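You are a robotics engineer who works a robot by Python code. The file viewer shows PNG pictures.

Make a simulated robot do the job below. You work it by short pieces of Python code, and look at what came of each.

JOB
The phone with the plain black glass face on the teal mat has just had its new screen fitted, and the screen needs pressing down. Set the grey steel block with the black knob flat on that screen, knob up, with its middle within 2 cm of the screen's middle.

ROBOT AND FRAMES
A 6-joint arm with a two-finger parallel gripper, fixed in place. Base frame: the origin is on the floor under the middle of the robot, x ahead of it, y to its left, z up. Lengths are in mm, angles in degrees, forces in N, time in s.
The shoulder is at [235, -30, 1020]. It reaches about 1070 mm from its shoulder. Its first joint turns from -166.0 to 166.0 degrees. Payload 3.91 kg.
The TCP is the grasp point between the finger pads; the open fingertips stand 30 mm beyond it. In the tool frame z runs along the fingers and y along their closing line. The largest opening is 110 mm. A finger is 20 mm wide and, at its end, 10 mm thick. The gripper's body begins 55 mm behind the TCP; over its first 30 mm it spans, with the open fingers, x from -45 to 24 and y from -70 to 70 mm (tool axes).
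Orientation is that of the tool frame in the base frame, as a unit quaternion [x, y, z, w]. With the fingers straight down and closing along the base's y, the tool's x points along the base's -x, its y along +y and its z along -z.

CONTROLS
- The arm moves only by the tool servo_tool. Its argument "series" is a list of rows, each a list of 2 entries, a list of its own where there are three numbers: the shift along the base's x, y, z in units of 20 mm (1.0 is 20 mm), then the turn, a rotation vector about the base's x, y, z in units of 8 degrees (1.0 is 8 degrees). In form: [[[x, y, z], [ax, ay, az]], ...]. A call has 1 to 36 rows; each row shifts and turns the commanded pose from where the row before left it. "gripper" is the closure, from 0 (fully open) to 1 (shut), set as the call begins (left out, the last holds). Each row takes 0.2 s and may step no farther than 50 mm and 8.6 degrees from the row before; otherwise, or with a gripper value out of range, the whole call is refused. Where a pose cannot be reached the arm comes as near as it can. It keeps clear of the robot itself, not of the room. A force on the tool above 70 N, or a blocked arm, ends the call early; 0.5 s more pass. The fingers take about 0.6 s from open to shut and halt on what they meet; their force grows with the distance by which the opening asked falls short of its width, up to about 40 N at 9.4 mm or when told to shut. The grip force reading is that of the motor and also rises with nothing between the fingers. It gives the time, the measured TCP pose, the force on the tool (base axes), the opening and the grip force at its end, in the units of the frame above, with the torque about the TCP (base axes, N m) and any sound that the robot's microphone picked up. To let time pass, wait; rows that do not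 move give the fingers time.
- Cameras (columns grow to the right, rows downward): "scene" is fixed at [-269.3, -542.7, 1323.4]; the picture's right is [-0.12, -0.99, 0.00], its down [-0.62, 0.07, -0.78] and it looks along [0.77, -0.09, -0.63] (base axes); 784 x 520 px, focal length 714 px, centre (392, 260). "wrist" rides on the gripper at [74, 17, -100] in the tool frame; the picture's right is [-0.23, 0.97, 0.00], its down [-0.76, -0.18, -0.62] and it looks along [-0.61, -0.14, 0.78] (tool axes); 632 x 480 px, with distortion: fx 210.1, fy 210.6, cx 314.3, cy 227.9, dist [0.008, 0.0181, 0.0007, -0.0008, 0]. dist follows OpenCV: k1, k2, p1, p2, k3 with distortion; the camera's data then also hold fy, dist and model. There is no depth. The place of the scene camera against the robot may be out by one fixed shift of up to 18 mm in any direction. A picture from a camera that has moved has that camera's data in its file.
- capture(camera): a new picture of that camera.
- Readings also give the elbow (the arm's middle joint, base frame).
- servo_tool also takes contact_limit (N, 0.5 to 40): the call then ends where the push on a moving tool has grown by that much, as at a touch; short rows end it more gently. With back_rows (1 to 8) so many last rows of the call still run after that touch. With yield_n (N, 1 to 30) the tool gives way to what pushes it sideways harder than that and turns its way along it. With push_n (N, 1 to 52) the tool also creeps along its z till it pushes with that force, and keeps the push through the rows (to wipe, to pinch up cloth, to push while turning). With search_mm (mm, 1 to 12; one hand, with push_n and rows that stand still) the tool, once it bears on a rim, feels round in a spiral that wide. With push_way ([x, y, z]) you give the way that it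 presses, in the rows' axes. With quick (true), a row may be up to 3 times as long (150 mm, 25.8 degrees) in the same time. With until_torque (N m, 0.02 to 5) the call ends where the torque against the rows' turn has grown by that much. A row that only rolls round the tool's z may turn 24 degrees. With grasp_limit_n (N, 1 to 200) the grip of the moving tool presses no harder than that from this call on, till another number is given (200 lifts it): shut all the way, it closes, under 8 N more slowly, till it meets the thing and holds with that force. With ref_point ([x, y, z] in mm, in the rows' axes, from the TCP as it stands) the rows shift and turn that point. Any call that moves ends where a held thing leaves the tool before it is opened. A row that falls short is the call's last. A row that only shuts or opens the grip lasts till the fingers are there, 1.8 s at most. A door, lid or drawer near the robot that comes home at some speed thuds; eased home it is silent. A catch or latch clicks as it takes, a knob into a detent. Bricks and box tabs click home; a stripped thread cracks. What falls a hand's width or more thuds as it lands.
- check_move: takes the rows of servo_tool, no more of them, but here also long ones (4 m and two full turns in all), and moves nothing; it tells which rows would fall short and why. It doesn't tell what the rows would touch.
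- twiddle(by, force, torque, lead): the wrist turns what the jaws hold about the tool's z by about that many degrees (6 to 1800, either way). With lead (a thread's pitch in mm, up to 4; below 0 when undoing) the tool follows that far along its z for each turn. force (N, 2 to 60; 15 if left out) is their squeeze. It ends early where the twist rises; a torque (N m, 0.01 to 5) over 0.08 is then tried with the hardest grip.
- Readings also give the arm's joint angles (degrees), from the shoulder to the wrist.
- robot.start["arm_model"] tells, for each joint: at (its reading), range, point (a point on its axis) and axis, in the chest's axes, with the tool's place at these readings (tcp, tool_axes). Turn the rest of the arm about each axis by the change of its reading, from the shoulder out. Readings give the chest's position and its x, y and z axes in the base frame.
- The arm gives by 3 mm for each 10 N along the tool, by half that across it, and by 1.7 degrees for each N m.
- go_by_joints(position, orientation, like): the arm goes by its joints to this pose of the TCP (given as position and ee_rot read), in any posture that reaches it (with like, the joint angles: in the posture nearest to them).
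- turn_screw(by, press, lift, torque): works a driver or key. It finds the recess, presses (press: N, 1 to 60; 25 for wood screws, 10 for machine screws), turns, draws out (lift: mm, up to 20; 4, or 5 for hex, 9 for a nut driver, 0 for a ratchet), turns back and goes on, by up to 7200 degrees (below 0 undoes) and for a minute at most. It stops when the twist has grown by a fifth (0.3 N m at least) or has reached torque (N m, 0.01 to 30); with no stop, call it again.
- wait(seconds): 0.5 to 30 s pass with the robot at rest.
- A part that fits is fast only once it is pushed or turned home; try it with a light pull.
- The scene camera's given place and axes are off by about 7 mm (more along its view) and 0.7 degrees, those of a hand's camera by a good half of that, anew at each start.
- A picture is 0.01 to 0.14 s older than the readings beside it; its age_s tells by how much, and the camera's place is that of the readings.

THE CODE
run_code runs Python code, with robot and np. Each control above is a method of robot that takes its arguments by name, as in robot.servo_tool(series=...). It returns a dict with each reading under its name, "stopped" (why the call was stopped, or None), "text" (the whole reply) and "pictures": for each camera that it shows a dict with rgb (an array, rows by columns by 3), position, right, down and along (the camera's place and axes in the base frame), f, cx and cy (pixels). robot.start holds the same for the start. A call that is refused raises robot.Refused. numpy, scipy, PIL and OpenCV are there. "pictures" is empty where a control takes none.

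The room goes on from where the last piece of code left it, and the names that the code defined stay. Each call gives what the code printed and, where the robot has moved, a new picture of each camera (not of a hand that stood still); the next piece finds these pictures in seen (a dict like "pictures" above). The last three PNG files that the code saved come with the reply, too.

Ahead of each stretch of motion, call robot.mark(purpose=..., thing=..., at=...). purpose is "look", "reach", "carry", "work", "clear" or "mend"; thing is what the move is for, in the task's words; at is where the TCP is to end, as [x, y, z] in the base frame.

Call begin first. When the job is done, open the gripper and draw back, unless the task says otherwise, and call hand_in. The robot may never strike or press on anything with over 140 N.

Request:
begin()

```text
The code runs in /workdir/runs/start0.
t: 0.0
position: [156.7, -416.4, 953.8]
ee_rot: [0.0, 1.0, 0.0, 0.0]
force: [-0.3, 0.1, -0.7]
moment: [0.03, 0.0, -0.01]
width: 109.7
gripper_force: 0.1
joint angles: [101.5, 4.1, 0.0, 133.1, -0.1, 42.9, -101.5]
elbow: [222.6, -99.3, 1445.4]
chest position: [235.1, -0.7, 1019.8]
chest axes: [[1.0, 0.0, -0.0001], [0.0, 1.0, 0.0001], [0.0001, -0.0001, 1.0]]
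at 0 s; pictures: scene, wrist
```

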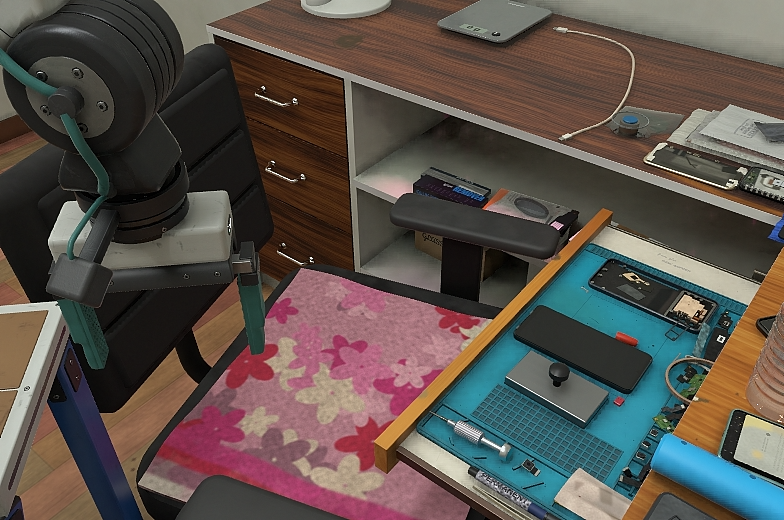

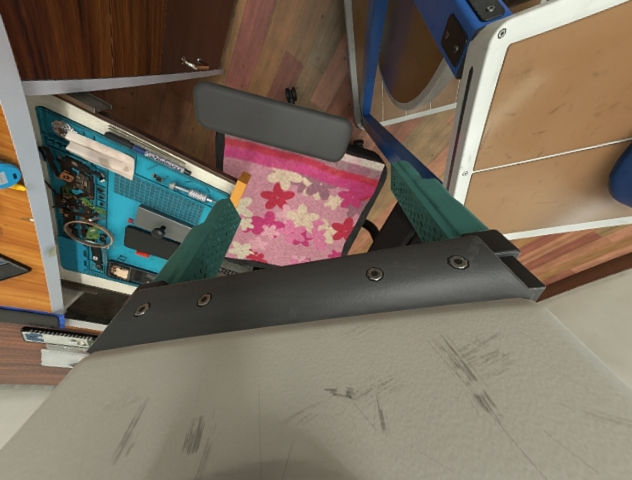

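```python
from PIL import Image
import cv2
s=robot.start
print({k:v for k,v in s.items() if k not in('pictures','text')})
for c,p in s['pictures'].items():
    print(c,{k:v for k,v in p.items() if k!='rgb'})
sc=s['pictures']['scene']; wr=s['pictures']['wrist']
def crop(p,box,sf,name):
    im=Image.fromarray(p['rgb']).crop(box); im=im.resize((im.width*sf,im.height*sf),Image.BICUBIC); im.save(name)
crop(sc,(480,280,680,450),6,'a.png')
crop(wr,(20,90,260,330),5,'b.png')
crop(sc,(0,0,784,520),2,'c.png')
```

```text
{'stopped': None, 't': 0.0, 'position': [156.7, -416.4, 953.8], 'ee_rot': [0.0, 1.0, 0.0, 0.0], 'force': [-0.3, 0.1, -0.7], 'moment': [0.03, 0.0, -0.01], 'width': 109.7, 'gripper_force': 0.1, 'joint angles': [101.5, 4.1, 0.0, 133.1, -0.1, 42.9, -101.5], 'elbow': [222.6, -99.3, 1445.4], 'chest position': [235.1, -0.7, 1019.8], 'chest axes': [[1.0, 0.0, -0.0001], [0.0, 1.0, 0.0001], [0.0001, -0.0001, 1.0]], 'arm_model': {'at': [101.55, 4.05, 0.0, 133.06, -0.06, 42.88, -101.5], 'range': [[-164.0, 164.0], [-84.0, 118.0], [0.0, 0.0], [2.0, 147.0], [-164.0, 164.0], [-115.0, 115.0], [-172.0, 172.0]], 'point': [[-0.1, -29.9, -149.9], [-0.1, -29.9, 0.1], [-1.9, -38.9, 128.8], [-14.5, -100.1, 426.1], [-39.3, -221.6, 353.5], [-79.1, -416.6, 139.2], [-79.1, -416.6, 69.2]], 'axis': [[0.0001, -0.0001, -1.0], [0.9798, -0.2002, 0.0001], [0.0, 0.0, 0.0], [0.9798, -0.2002, 0.0001], [-0.1362, -0.6668, -0.7326], [0.9799, -0.1995, -0.0006], [-0.0007, -0.0001, -1.0]], 'slides': [False, False, False, False, False, False, False], 'tcp': [-79.2, -416.6, -65.8], 'tool_axes': [[-1.0, 0.0001, 0.0007], [0.0001, 1.0, -0.0001], [-0.0007, -0.0001, -1.0]]}}
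scene {'position': array([-269.3, -542.7, 1323.4]), 'right': array([-0.1177, -0.993 ,  0.    ]), 'down': array([-0.623 ,  0.0739, -0.7787]), 'along': array([ 0.7733, -0.0917, -0.6274]), 'f': 714.3, 'cx': 392.0, 'cy': 260.0, 'age_s': 0.129}
wrist {'position': array([  81.8, -399.7, 1053.9]), 'right': array([2.271e-01, 9.739e-01, 7.000e-04]), 'down': array([ 0.762 , -0.1781,  0.6226]), 'along': array([ 0.6065, -0.1408, -0.7826]), 'f': 210.1, 'cx': 314.3, 'cy': 227.9, 'fy': 210.6, 'dist': array([ 0.008 ,  0.0181,  0.0007, -0.0008,  0.    ]), 'model': 'radial', 'age_s': 0.101}
at 0 s; pictures: a.png, b.png, c.png
```

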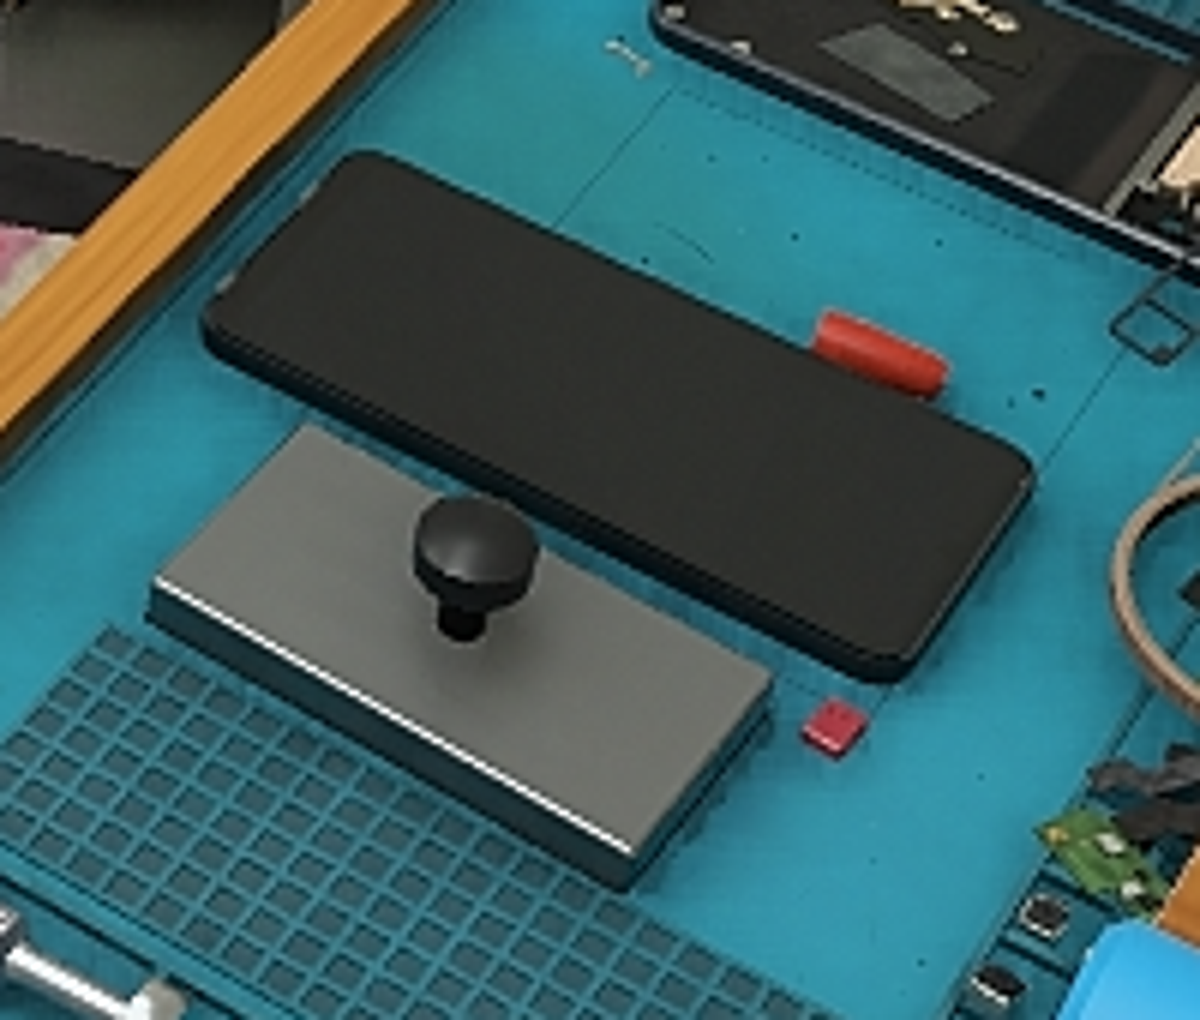

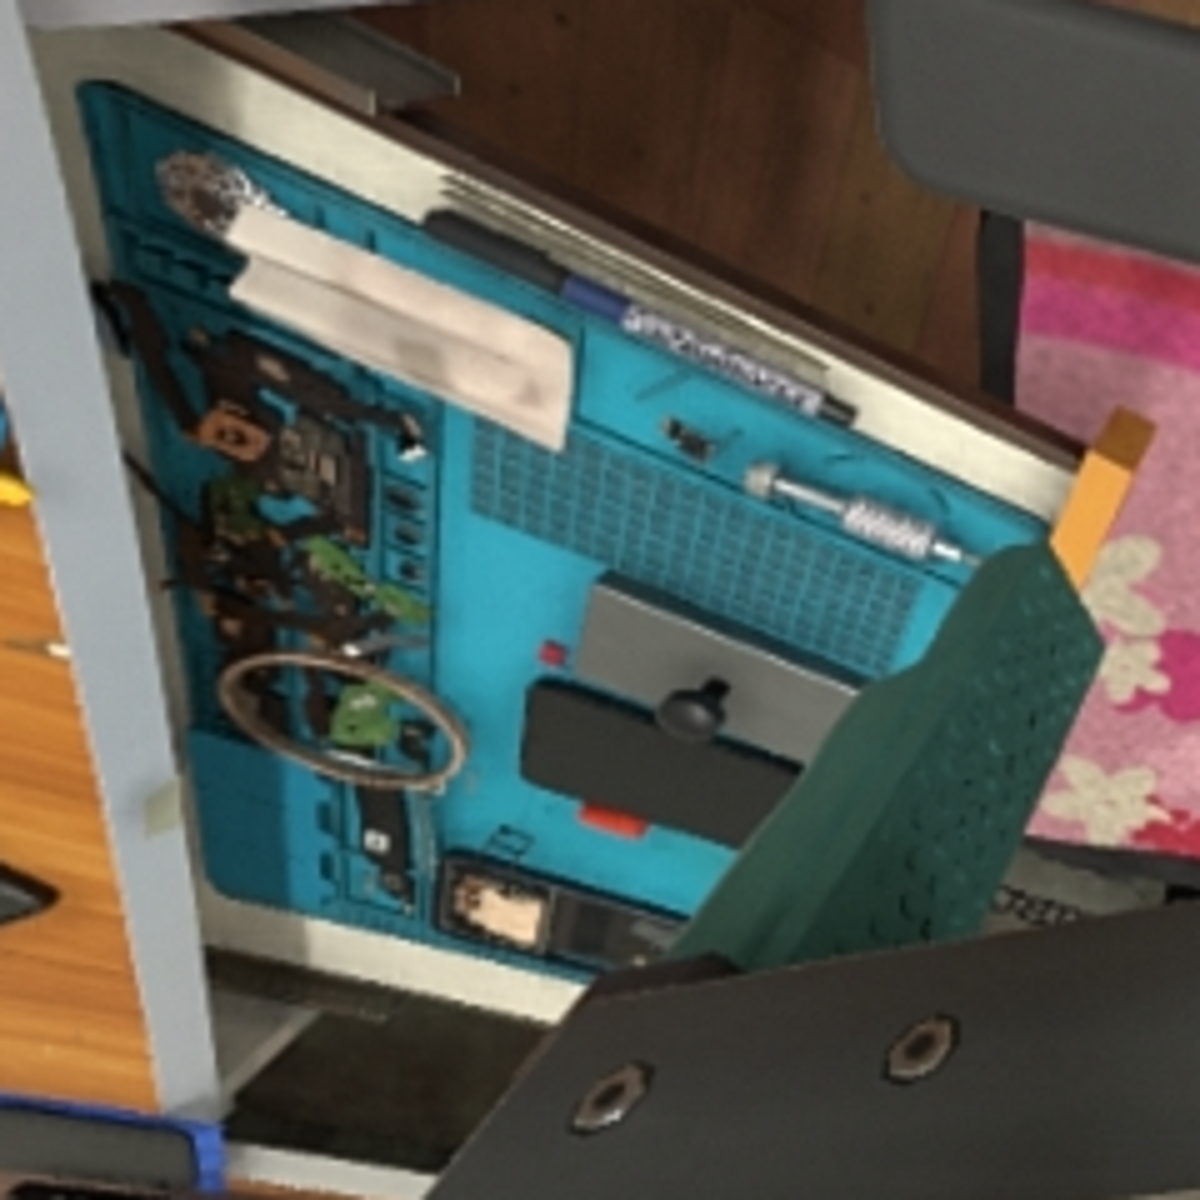

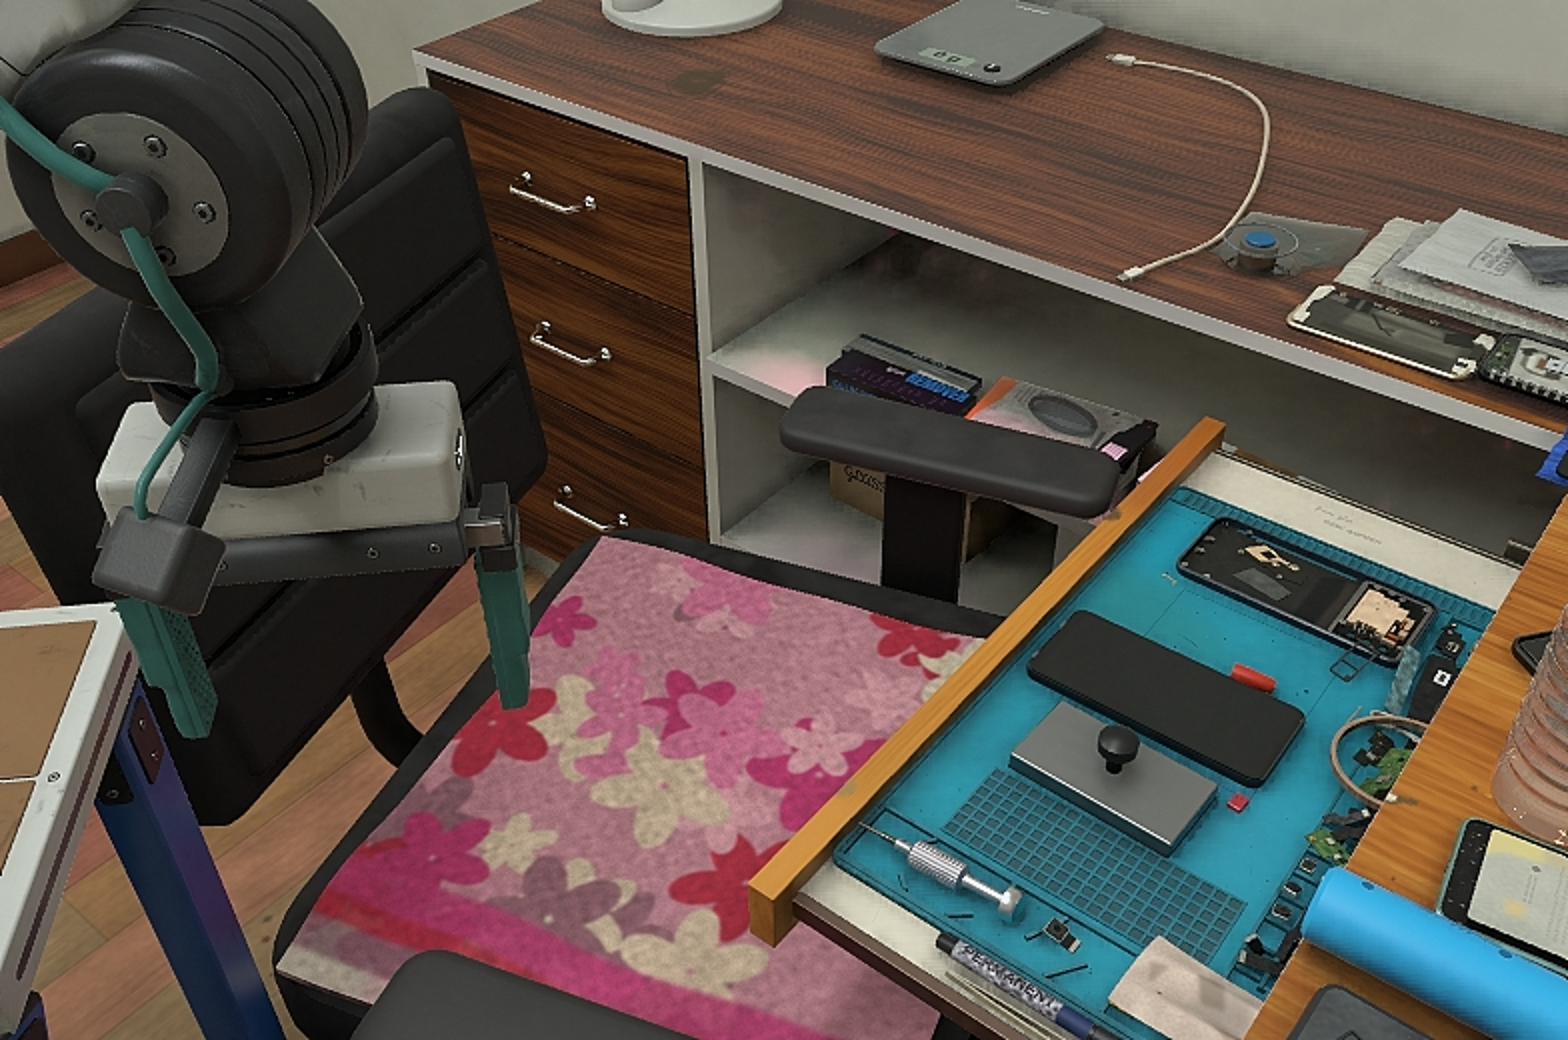

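```python
def ray(p,uv):
    u,v=uv
    if 'dist' in p:
        K=np.array([[p['f'],0,p['cx']],[0,p.get('fy',p['f']),p['cy']],[0,0,1]])
        x,y=cv2.undistortPoints(np.array([[[u,v]]],float),K,np.array(p['dist'],float))[0,0]
    else:
        x=(u-p['cx'])/p['f']; y=(v-p['cy'])/p['f']
    d=x*np.array(p['right'])+y*np.array(p['down'])+np.array(p['along'])
    return np.array(p['position'],float),d/np.linalg.norm(d)
def proj(p,P):
    P=np.atleast_2d(np.array(P,float))-p['position']
    c=np.stack([P@p['right'],P@p['down'],P@p['along']],1)
    K=np.array([[p['f'],0,p['cx']],[0,p.get('fy',p['f']),p['cy']],[0,0,1]])
    return cv2.projectPoints(c,np.zeros(3),np.zeros(3),K,np.array(p.get('dist',np.zeros(5)),float))[0][:,0]
def tri(rs):
    A=np.zeros((3,3));b=np.zeros(3)
    for o,d in rs:
        M=np.eye(3)-np.outer(d,d);A+=M;b+=M@o
    P=np.linalg.solve(A,b)
    return P,[round(float(np.linalg.norm(np.cross(P-o,d))),1) for o,d in rs]
def onz(p,uv,z):
    o,d=ray(p,uv);return o+d*(z-o[2])/d[2]
def un(X,Y,box,sf): return (box[0]+(X+.5)/sf-.5, box[1]+(Y+.5)/sf-.5)
A=lambda X,Y:un(X,Y,(480,280),6); B=lambda X,Y:un(X,Y,(20,90),5); C=lambda X,Y:un(X,Y,(0,0),2)
np.set_printoptions(precision=1,suppress=True)
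for n,a,b in [('knob',A(476,540),B(688,716)),('c1',A(632,850),B(597,585)),('c2',A(772,675),B(575,678)),('red',A(835,722),B(552,654)),('redcyl',A(880,352),B(613,820)),('rail',C(775,898),B(1090,450)),('rail2',C(750,885),B(1135,468)),('driver',C(1010,903),B(762,481)),('stem',A(461,628),B(717,688))]:
    print(n,*tri([ray(sc,a),ray(wr,b)]))
```

```text
knob [ 297.9 -814.9  679.7] [5.3, 5.3]
c1 [ 240.3 -833.6  651. ] [5.6, 5.6]
c2 [ 279.3 -875.4  654.4] [7.1, 7.1]
red [ 270.9 -887.3  645.5] [5.5, 5.5]
redcyl [ 367.9 -932.6  650.4] [5.8, 5.8]
rail [ 234.  -598.9  641.4] [4.2, 4.2]
rail2 [ 247.4 -585.7  637.6] [4.2, 4.2]
driver [ 210.6 -730.5  651.2] [6.6, 6.6]
stem [ 298.5 -816.   655.1] [7.2, 7.2]
at 0 s; pictures: none, as the robot has not moved
```

```python
blk=[A(155,578),A(305,423),A(772,675),A(632,850)]
Pb=np.array([onz(sc,q,654) for q in blk]);print(Pb,Pb.mean(0))
for i in range(4):
    d=Pb[(i+1)%4]-Pb[i];print(np.linalg.norm(d),np.degrees(np.arctan2(d[1],d[0])))
ph=[A(188,327),A(358,137),A(1048,462),A(893,675)]
Pp=np.array([onz(sc,q,649) for q in ph]);print(Pp,Pp.mean(0))
for i in range(4):
    d=Pp[(i+1)%4]-Pp[i];print(np.linalg.norm(d),np.degrees(np.arctan2(d[1],d[0])))
for z in (740,760,780):
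    print(z,[onz(sc,q,z) for q in (C(1545,490),C(1400,780),C(1255,1030))],[onz(wr,q,z) for q in (B(0,330),B(160,1110))])
print(onz(sc,C(1225,430),660),onz(sc,C(775,898),660))
print(proj(sc,[[156.7,-416.4-60,923.8],[156.7,-416.4+60,923.8]])*2)
print(proj(wr,[[156.7,-416.4-55,923.8],[156.7,-416.4+55,923.8]]))
crop(sc,(30,170,290,390),5,'a.png')
crop(wr,(0,0,632,480),2,'b.png')
```

```text
[[ 311.1 -753.5  654. ]
 [ 350.6 -796.2  654. ]
 [ 270.9 -871.3  654. ]
 [ 231.5 -828.7  654. ]] [ 291.  -812.4  654. ]
58.18294066901012 -47.22790269861459
109.50076231606322 -136.71476466189472
57.982546236238655 132.779872041878
109.51060784392521 43.39004065969613
[[ 386.9 -780.2  649. ]
 [ 443.5 -835.   649. ]
 [ 325.2 -953.5  649. ]
 [ 272.  -898.3  649. ]] [ 356.9 -866.7  649. ]
78.84311987092586 -44.11376383815762
167.44918039769357 -134.9867697497724
76.65619381355877 133.91934763047414
164.79906314505303 45.77525761254644
740 [array([  422.2, -1136.7,   740. ]), array([ 193.1, -926.7,  740. ]), array([  60.9, -795.6,  740. ])] [array([ 102.9, -831.8,  740. ]), array([  437.8, -1174.7,   740. ])]
760 [array([  398.5, -1116.4,   760. ]), array([ 177.3, -913.6,  760. ]), array([  49.6, -786.9,  760. ])] [array([ 101.6, -804.3,  760. ]), array([  415.1, -1125.3,   760. ])]
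780 [array([  374.8, -1096. ,   780. ]), array([ 161.4, -900.4,  780. ]), array([  38.3, -778.3,  780. ])] [array([ 100.2, -776.7,  780. ]), array([  392.4, -1075.9,   780. ])]
[  621.8 -1004.7   660. ] [ 216.  -594.9  660. ]
[[495.4 646.1]
 [187.4 671.1]]
[[243.5 213. ]
 [394.7 182.2]]
at 0 s; pictures: a.png, b.png
```

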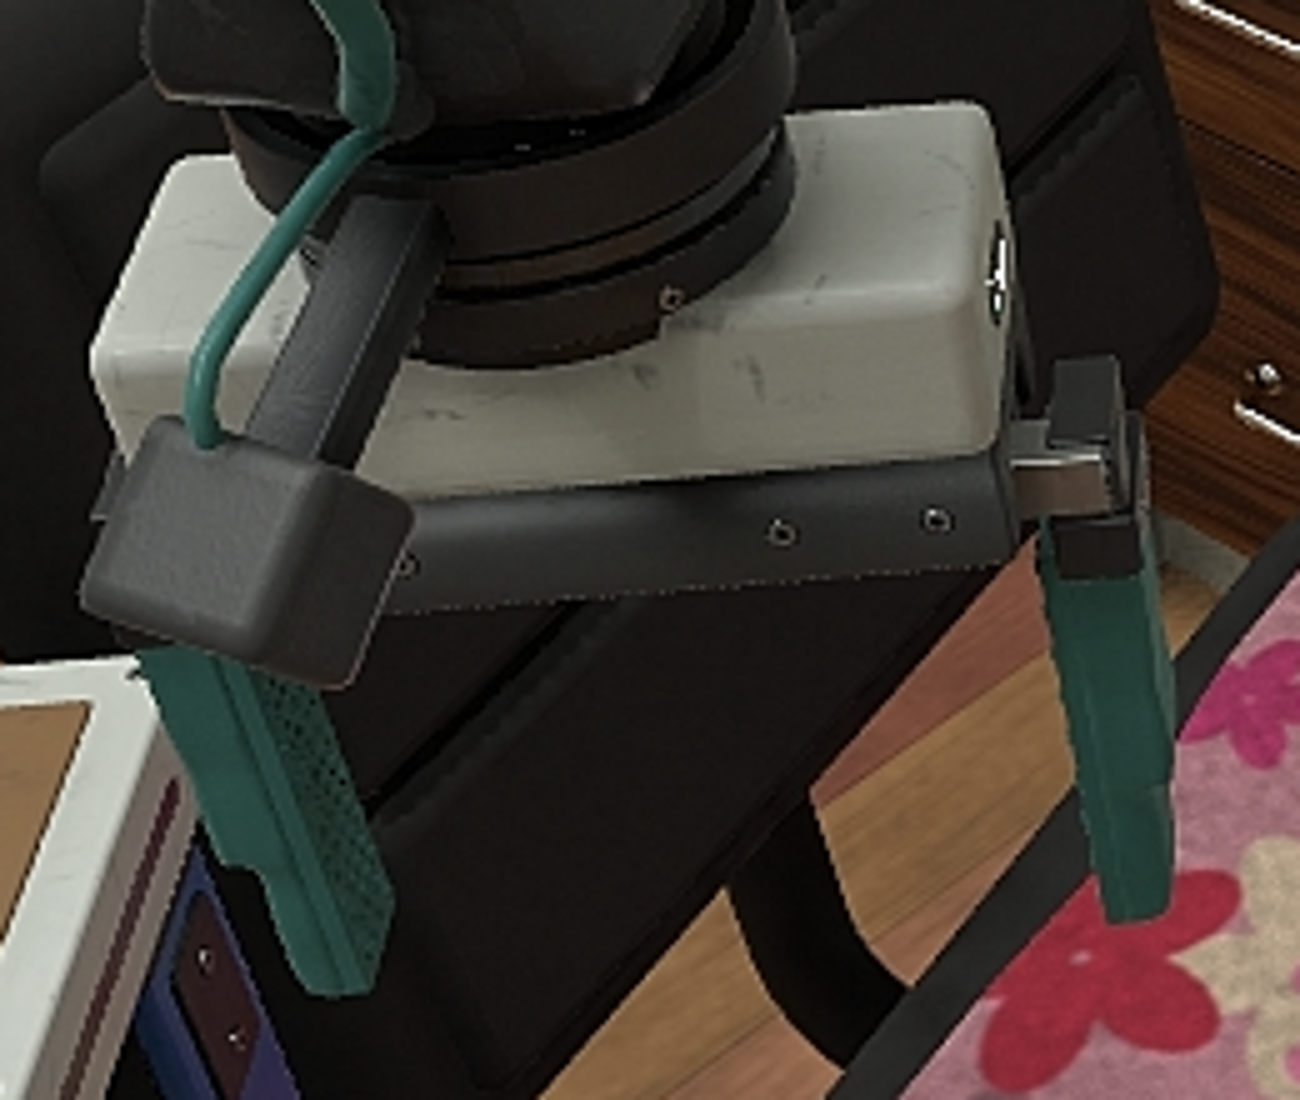

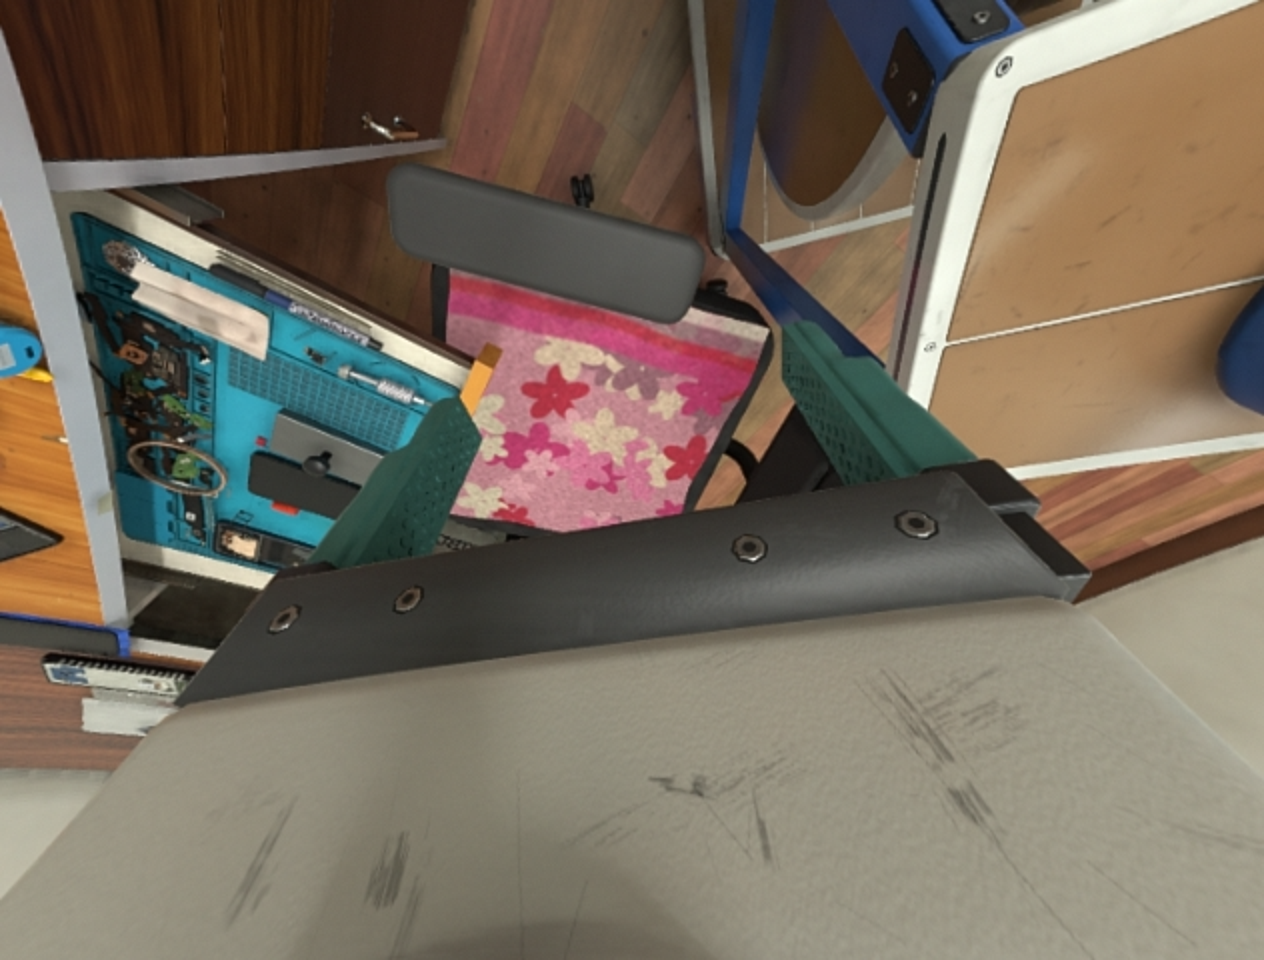

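```python
from scipy.spatial.transform import Rotation as R
def ease(n):
    t=np.linspace(0,1,n+1);return 3*t**2-2*t**3
def rows_line(d,rot=(0,0,0),n=10):
    return [[(np.array(d)*k/20).tolist(),(np.array(rot)*k/8).tolist()] for k in np.diff(ease(n))]
def show(r): print({k:v for k,v in r.items() if k in('t','stopped','position','ee_rot','force','moment','width','gripper_force','joint angles','sound')})
p0=np.array(s['position']); tgt=np.array([290,-803,785.])
rows=rows_line(tgt-p0,(0,0,-46),16)
ck=robot.check_move(series=rows+[[[0.4,-0.6,-5],[0,0,0]],[[3.2,-2.7,0.5],[0,0,0]]]);print(ck['text'])
```

```text
every row is in reach
at 0 s; pictures: scene, wrist
```

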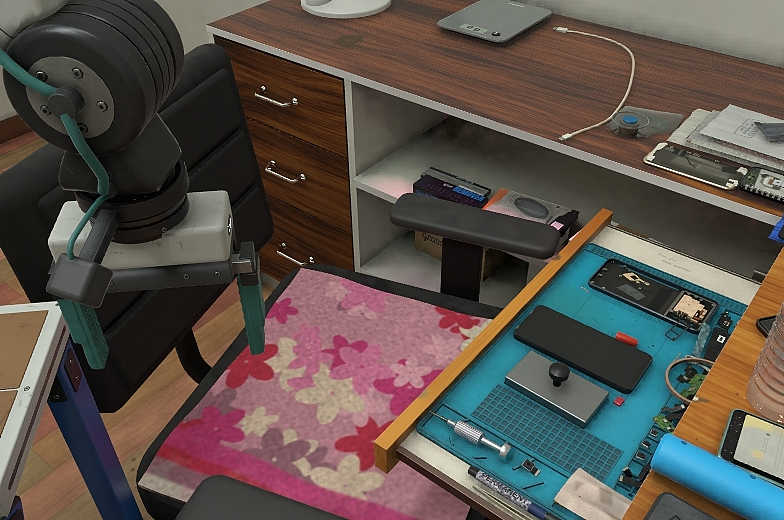

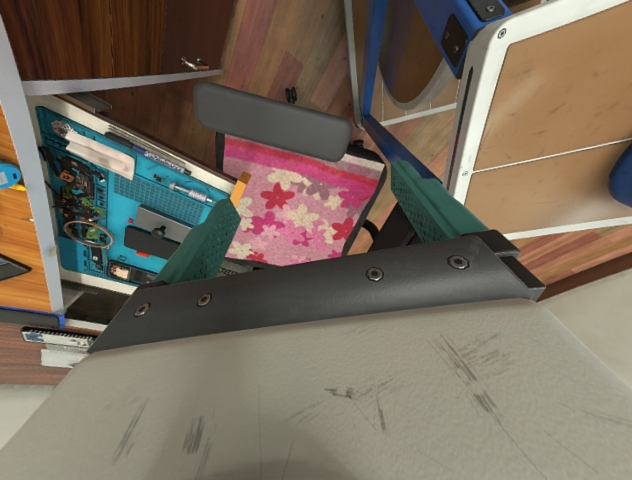

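```python
robot.mark(purpose="reach",thing="grey steel block with the black knob",at=tgt.tolist())
r1=robot.servo_tool(series=rows,gripper=0.5);show(r1)
w1=robot.capture(camera='wrist')['pictures']['wrist'];s1=robot.capture(camera='scene')['pictures']['scene']
crop(w1,(180,40,420,240),6,'a.png')
crop(s1,(480,240,680,450),6,'b.png')
```

```text
{'stopped': None, 't': 3.7, 'position': [289.3, -803.4, 785.0], 'ee_rot': [0.393, 0.92, 0.0, -0.001], 'force': [0.4, 0.4, -0.6], 'moment': [-0.04, 0.01, 0.04], 'width': 55.2, 'gripper_force': 0.0, 'joint angles': [86.0, 60.7, 0.0, 63.1, -0.1, 56.3, -39.8]}
at 4 s; pictures: scene, wrist, a.png, b.png
```

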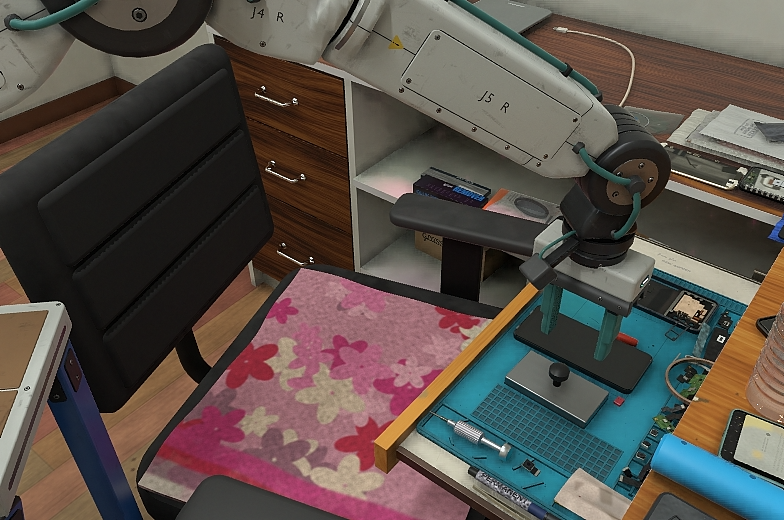

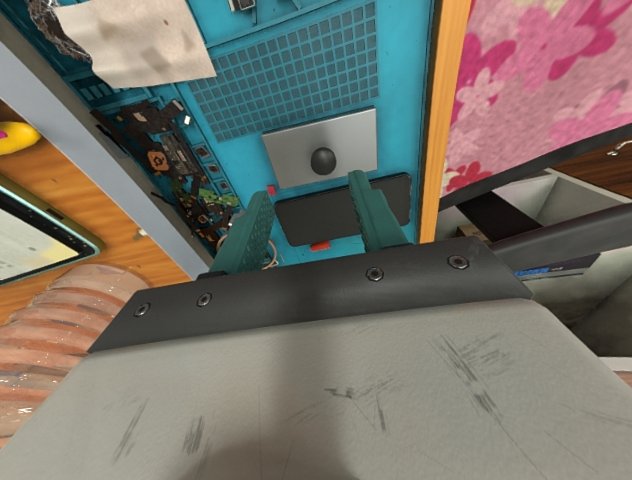

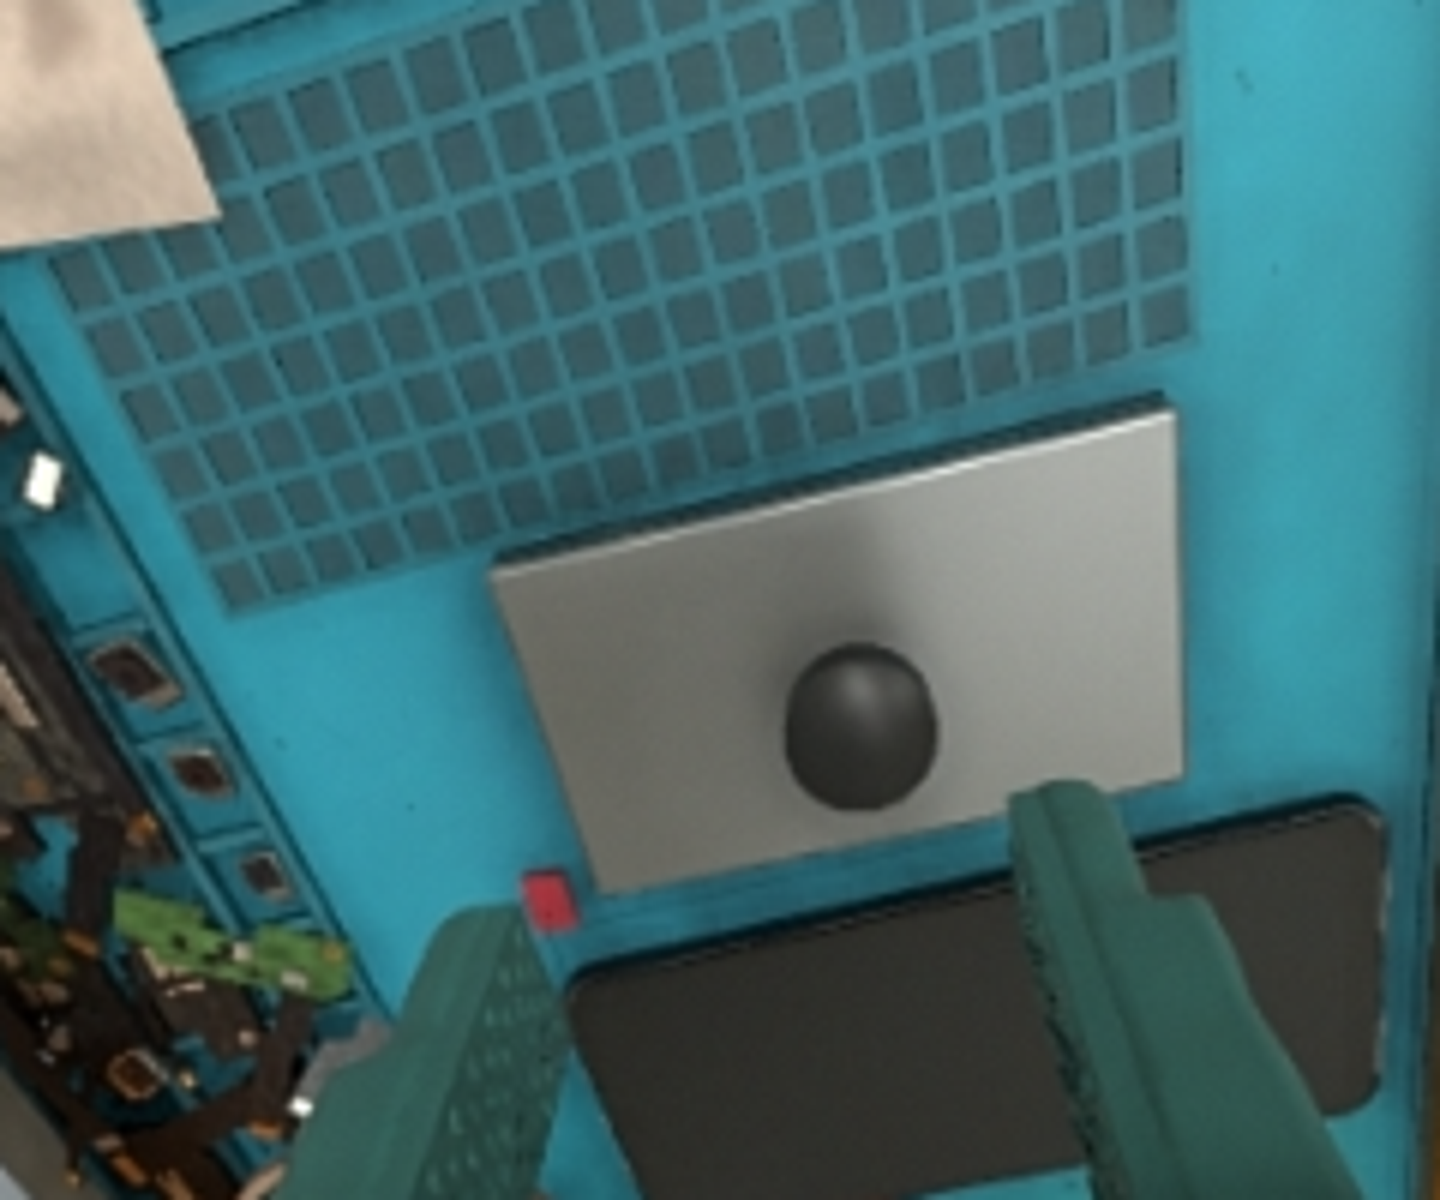

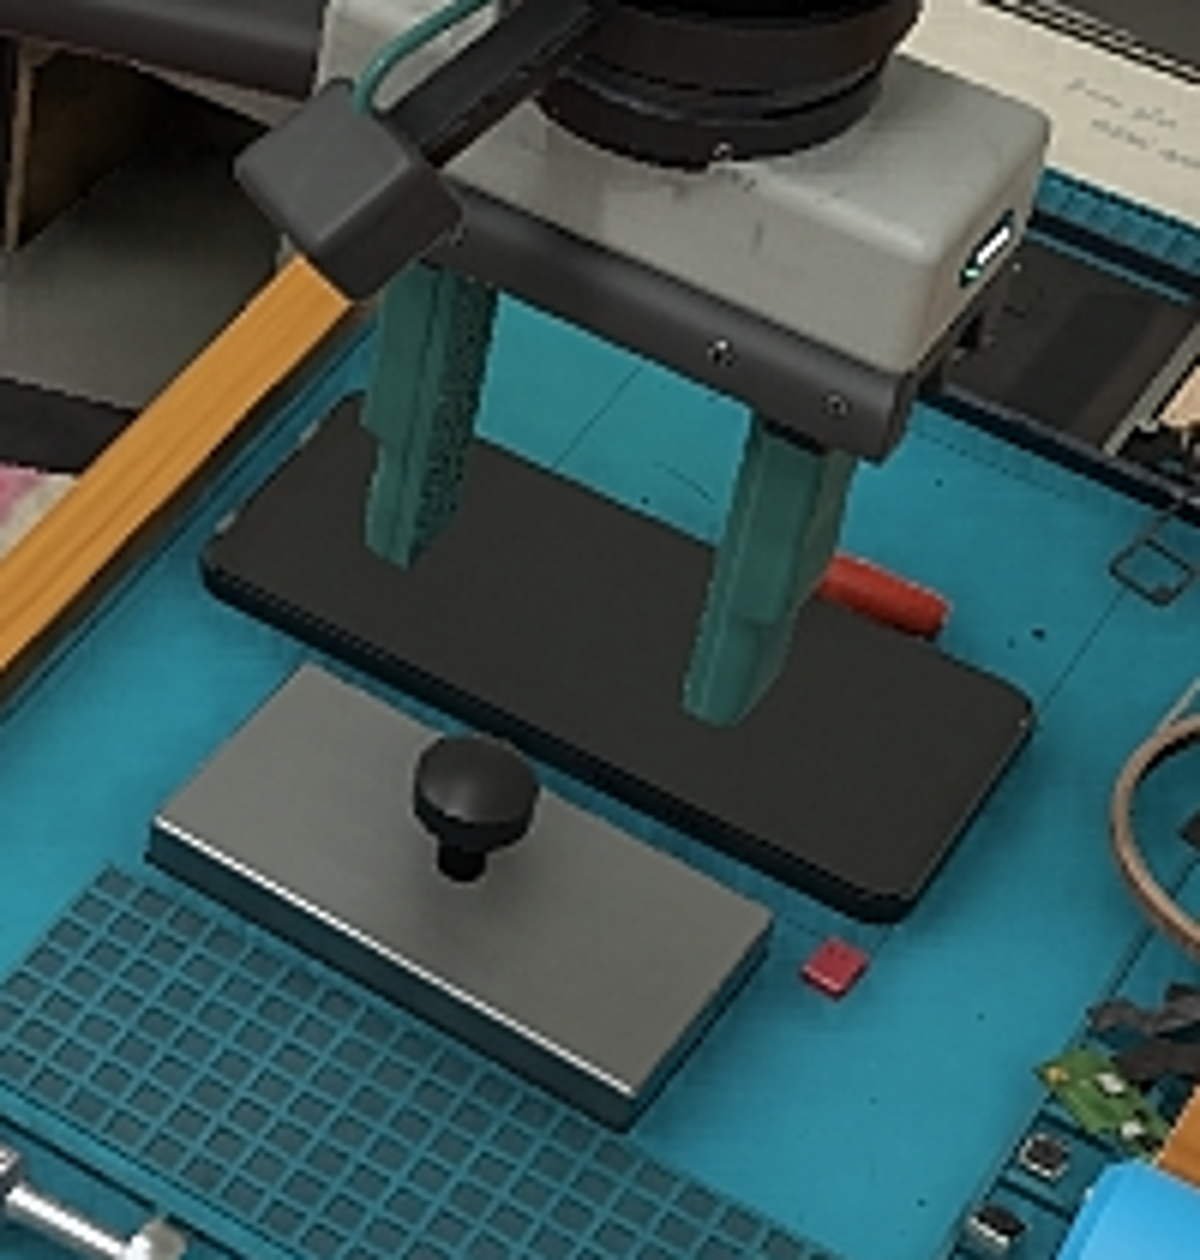

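```python
from scipy.optimize import least_squares
W1=lambda X,Y:un(X,Y,(180,40),6); S1=lambda X,Y:un(X,Y,(480,240),6); S0=lambda X,Y:un(X,Y,(30,170),5)
cams={'s':sc,'w0':wr,'w1':w1}
def axes(p): return np.stack([p['right'],p['down'],p['along']],1)
R0=R.from_quat(s['ee_rot']).as_matrix()
def toolR(w): return axes(w)@axes(wr).T@R0
poses={0:(p0,R0,109.7),1:(np.array(r1['position']),toolR(w1),55.2)}
obs={'b1':{'s':A(634,853),'w0':B(597,585),'w1':W1(490,572)},
'b2':{'s':A(772,675),'w0':B(575,678),'w1':W1(598,895)},
'b3':{'s':A(305,423),'w1':W1(1183,776)},
'b4':{'s':A(153,578),'w1':W1(1175,408)},
'red':{'s':A(835,722),'w0':B(552,654),'w1':W1(550,904)},
'rail':{'s':C(775,898),'w0':B(1090,450)},
'driver':{'s':C(1010,903),'w0':B(762,481)},
'redcyl':{'s':A(880,352),'w0':B(613,820),'w1':(320,246)},
'g1':{'s':A(108,622),'w1':W1(1196,343)},
'g2':{'s':C(1247,903),'w0':B(470,510),'w1':W1(228,615)},
'chip1':{'s':A(1044,915),'w0':B(410,570),'w1':W1(263,873)},
'chip2':{'s':A(997,987),'w0':B(406,534),'w1':W1(200,772)},
'paper':{'s':C(1160,936),'w0':B(563,451),'w1':W1(219,214)},
}
# tool-fixed: (kind, side, pose, cam, uv)
tobs=[('so',-1,0,'s',S0(936,520)),('si',-1,0,'s',S0(781,532)),('si',1,0,'s',S0(402,566)),
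('so',-1,1,'s',S1(836,405)),('si',-1,1,'s',S1(720,351)),('si',1,1,'s',S1(453,230)),
('so',-1,0,'w0',C(285,619)),('si',-1,0,'w0',C(409,599)),('si',1,0,'w0',C(749,548)),('so',1,0,'w0',C(915,524)),
('fn',1,0,'s',S0(372,992)),('fn',-1,0,'s',S0(1108,922)),('fn',1,1,'s',S1(410,568)),('fn',-1,1,'s',S1(685,712)),
('fn',-1,0,'w0',B(1047,540)),('fn',1,0,'w0',C(784,326)),('fn',-1,1,'w1',W1(522,903)),('fn',1,1,'w1',W1(1008,797)),
('ff',-1,0,'w0',B(1102,645)),('ff',1,0,'w0',C(783,378)),('ff',-1,1,'w1',W1(568,1020)),('ff',1,1,'s',S1(452,525)),('ff',1,0,'s',S0(395,915))]
def corr(p,x,kind):
    q=dict(p);Ax=axes(p)
    d=x[:6] if kind=='s' else x[6:12]
    A2=Ax@R.from_rotvec(np.radians(d[3:])).as_matrix()
    q['position']=p['position']+Ax@d[:3];q['right'],q['down'],q['along']=A2.T
    return q
def solve():
    names=list(obs)
    X0=np.concatenate([np.zeros(12),[20,30,55,-62,8,30,0]]+[tri([ray(cams[c],uv) for c,uv in obs[n].items()])[0] for n in names])
    def f(x):
        cc={c:corr(p,x,c[0]) for c,p in cams.items()};res=[]
        for i,n in enumerate(names):
            P=x[19+3*i:22+3*i]
            for c,uv in obs[n].items(): res+=list((proj(cc[c],P)[0]-uv)/0.5)
        sx,yi,yo,sz,a,fz,dw=x[12:19]
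        for k,sd,po,c,uv in tobs:
            t,Rm,w=poses[po]
            L={'so':[sx,sd*yo,sz],'si':[sx,sd*yi,sz],'fn':[a,sd*(w/2+dw),fz],'ff':[-a,sd*(w/2+dw),fz]}[k]
            res+=list((proj(cc[c],t+Rm@L)[0]-uv)/(0.7 if k[0]=='s' else 1.2))
        res+=list(x[:3]/12)+list(x[3:6]/.7)+list(x[6:9]/4)+list(x[9:12]/.5)+[(fz-30)/.5,dw/1]
        return np.array(res)
    o=least_squares(f,X0,loss='soft_l1')
    cov=np.linalg.inv(o.jac.T@o.jac);sd=np.sqrt(np.diag(cov))
    print(np.round(o.x[:19],2).tolist());print('rms',np.sqrt(np.mean(o.fun**2)),np.abs(o.fun).max())
    P={n:o.x[19+3*i:22+3*i] for i,n in enumerate(names)}
    for i,n in enumerate(names):print(n,P[n],sd[19+3*i:22+3*i])
    return o.x,P
X,P=solve()
print(np.mean([P[k] for k in('b1','b2','b3','b4')],0))
cs=corr(sc,X,'s');c1=corr(w1,X,'w')
print('knob',tri([ray(cs,A(476,553)),ray(c1,W1(861,727))]))
```

```text
[-5.46, -16.06, 10.02, 0.06, -0.32, 0.33, 4.01, 3.8, 1.4, 0.09, 0.05, 0.04, 22.96, 25.22, 46.01, -64.77, 8.77, 30.02, 1.22]
rms 0.58355357090911 1.661814652074213
b1 [ 240.2 -813.6  672.8] [0.6 0.8 1.7]
b2 [ 279.  -855.7  673.8] [1.  1.2 2. ]
b3 [ 358.3 -782.7  672.5] [1.9 1.1 3.1]
b4 [ 318.8 -740.1  673.6] [1.1 0.8 2.2]
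red [ 272.4 -867.6  665. ] [0.8 1.  1.8]
rail [ 232.1 -585.5  671.3] [1.9 0.9 2.7]
driver [ 211.7 -713.3  673.9] [1.4 1.  2.2]
redcyl [ 366.9 -912.2  668.6] [1.5 1.7 2.3]
g1 [ 319.7 -732.   660.5] [1.1 0.8 2.2]
g2 [ 203.6 -847.1  661.6] [0.6 0.8 1.6]
chip1 [ 222.4 -889.8  664.8] [0.6 0.9 1.6]
chip2 [ 207.1 -874.6  665.8] [0.6 1.  1.6]
paper [ 188.7 -792.2  661.7] [0.6 0.6 1.5]
[ 299.1 -798.   673.2]
knob (array([ 299.4, -798.1,  694.4]), [0.2, 0.2])
at 4 s; pictures: none, as the robot has not moved
```

```python
def overlay(p,box,sf,polys,name):
    im=np.array(Image.fromarray(p['rgb']).crop(box).resize(((box[2]-box[0])*sf,(box[3]-box[1])*sf),Image.BICUBIC))
    for Q,col in polys:
        uv=(proj(p,Q)-np.array(box[:2])+.5)*sf-.5
        cv2.polylines(im,[np.round(uv).astype(np.int32)],True,col,1,cv2.LINE_AA)
    Image.fromarray(im).save(name)
def desc(Q):
    print(Q.mean(0),[(round(np.linalg.norm(Q[(i+1)%4]-Q[i]),1),round(np.degrees(np.arctan2(*(Q[(i+1)%4]-Q[i])[[1,0]])),1)) for i in range(4)])
def inter(l1,l2):
    h=lambda q:np.array([q[0],q[1],1.])
    x=np.cross(np.cross(h(l1[0]),h(l1[1])),np.cross(h(l2[0]),h(l2[1])));return x[:2]/x[2]
L=[(A(215,302),A(335,165)),(A(400,158),A(1015,448)),(A(1030,492),A(915,648)),(A(860,655),A(225,338))]
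ph=[inter(L[i-1],L[i]) for i in range(4)]
Pp=np.array([onz(cs,q,670) for q in ph]);desc(Pp)
Pb=np.array([onz(c1,obs[k]['w1'],673) for k in('b4','b3','b2','b1')]);desc(Pb)
circ=lambda c,r:np.array([[c[0]+r*np.cos(t),c[1]+r*np.sin(t),c[2]] for t in np.linspace(0,2*np.pi,40)])
polys=[(Pp,(255,255,0)),(Pb,(255,0,0)),(circ([299.4,-798.1,697],12.5),(0,255,0)),(circ([299.4,-798.1,691],12.5),(0,255,255))]
overlay(cs,(480,280,680,450),6,polys,'a.png');overlay(c1,(240,90,440,270),6,polys,'b.png')
```

```text
[ 362.  -850.8  670. ] [(np.float64(74.4), np.float64(-43.7)), (np.float64(164.2), np.float64(-135.4)), (np.float64(73.2), np.float64(133.6)), (np.float64(160.8), np.float64(45.0))]
[ 298.9 -798.3  673. ] [(np.float64(57.8), np.float64(-47.5)), (np.float64(108.3), np.float64(-136.9)), (np.float64(58.2), np.float64(131.8)), (np.float64(107.6), np.float64(42.9))]
at 4 s; pictures: a.png, b.png
```

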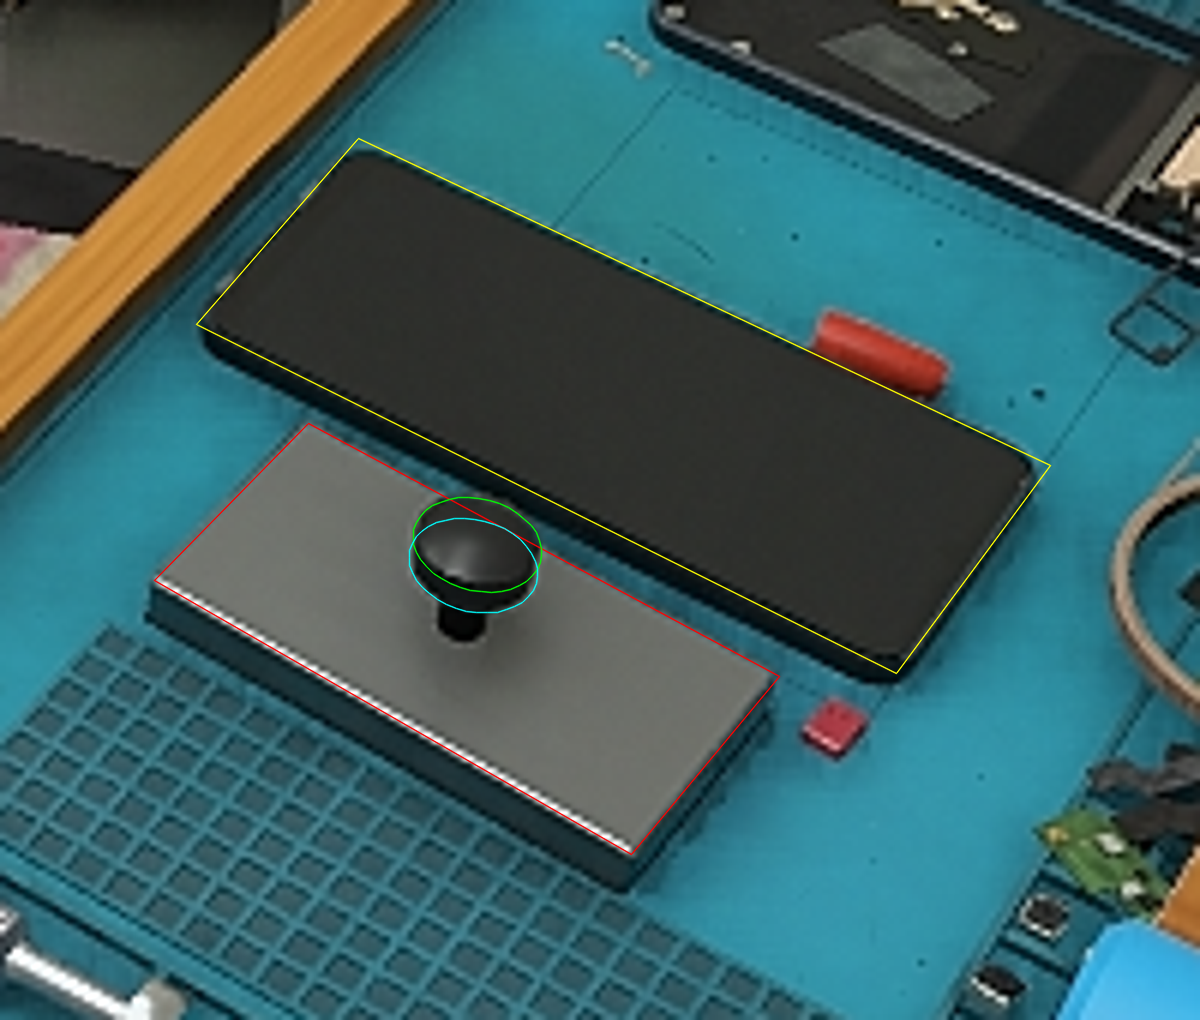

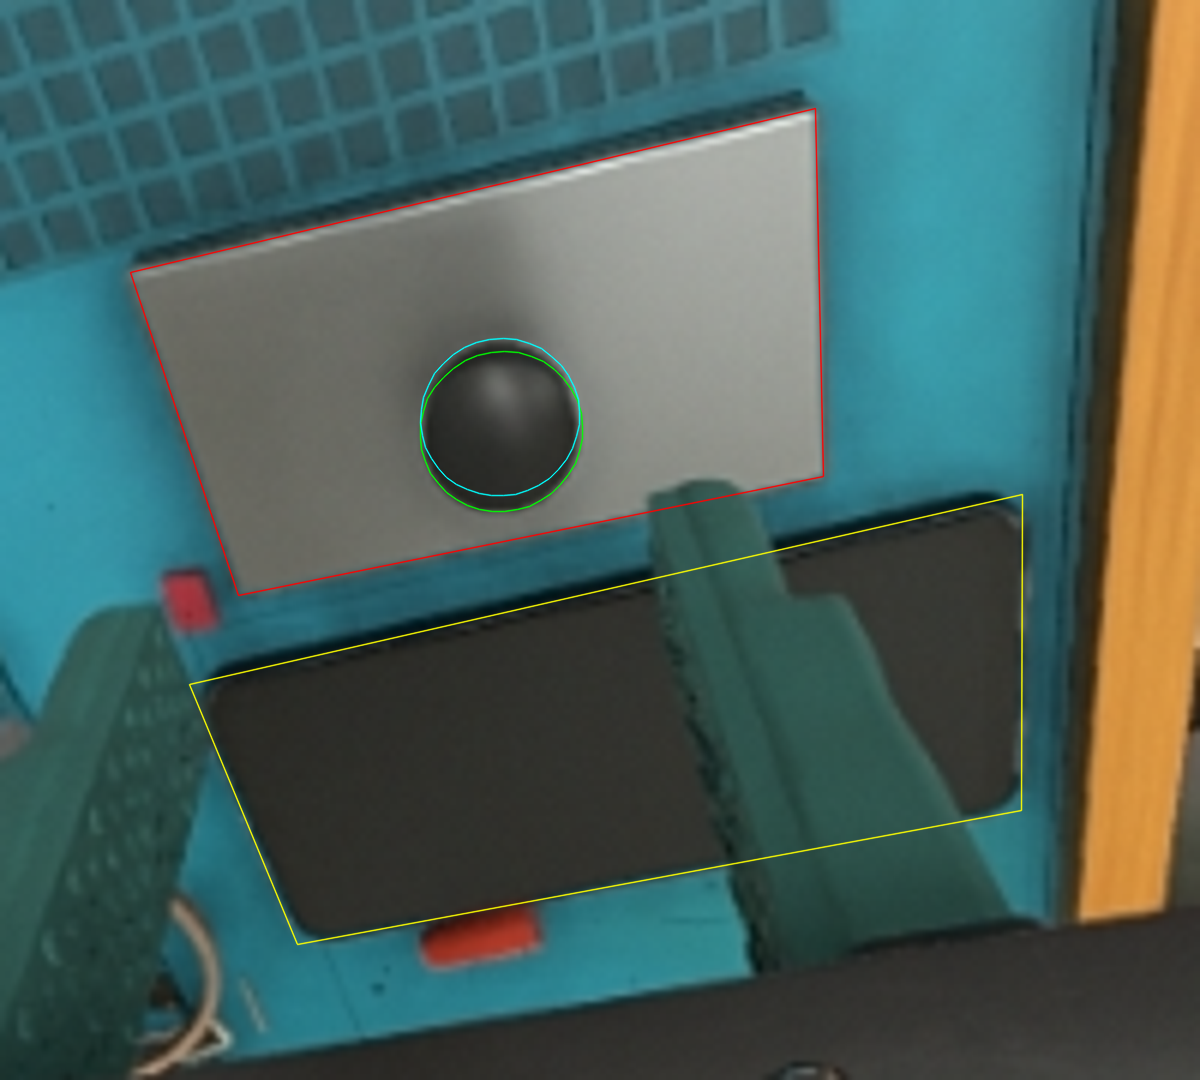

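```python
g=np.array([299.3,-798.1,709.])
robot.mark(purpose="reach",thing="black knob of the grey steel block",at=g.tolist())
r2=robot.servo_tool(series=rows_line(g-np.array(r1['position']),(0,0,-0.7),8));show(r2)
w2=robot.capture(camera='wrist')['pictures']['wrist'];s2=robot.capture(camera='scene')['pictures']['scene']
c2=corr(w2,X,'w')
overlay(c2,(200,100,440,280),6,polys,'a.png');overlay(corr(s2,X,'s'),(480,280,680,450),6,polys,'b.png')
```

```text
{'stopped': None, 't': 5.8, 'position': [298.8, -798.9, 710.3], 'ee_rot': [0.395, 0.919, 0.0, 0.0], 'force': [-0.4, 1.0, 0.7], 'moment': [0.01, 0.03, -0.02], 'width': 55.2, 'gripper_force': 0.1, 'joint angles': [85.3, 66.5, 0.0, 62.7, -0.1, 51.0, -38.6]}
at 6 s; pictures: scene, wrist, a.png, b.png
```

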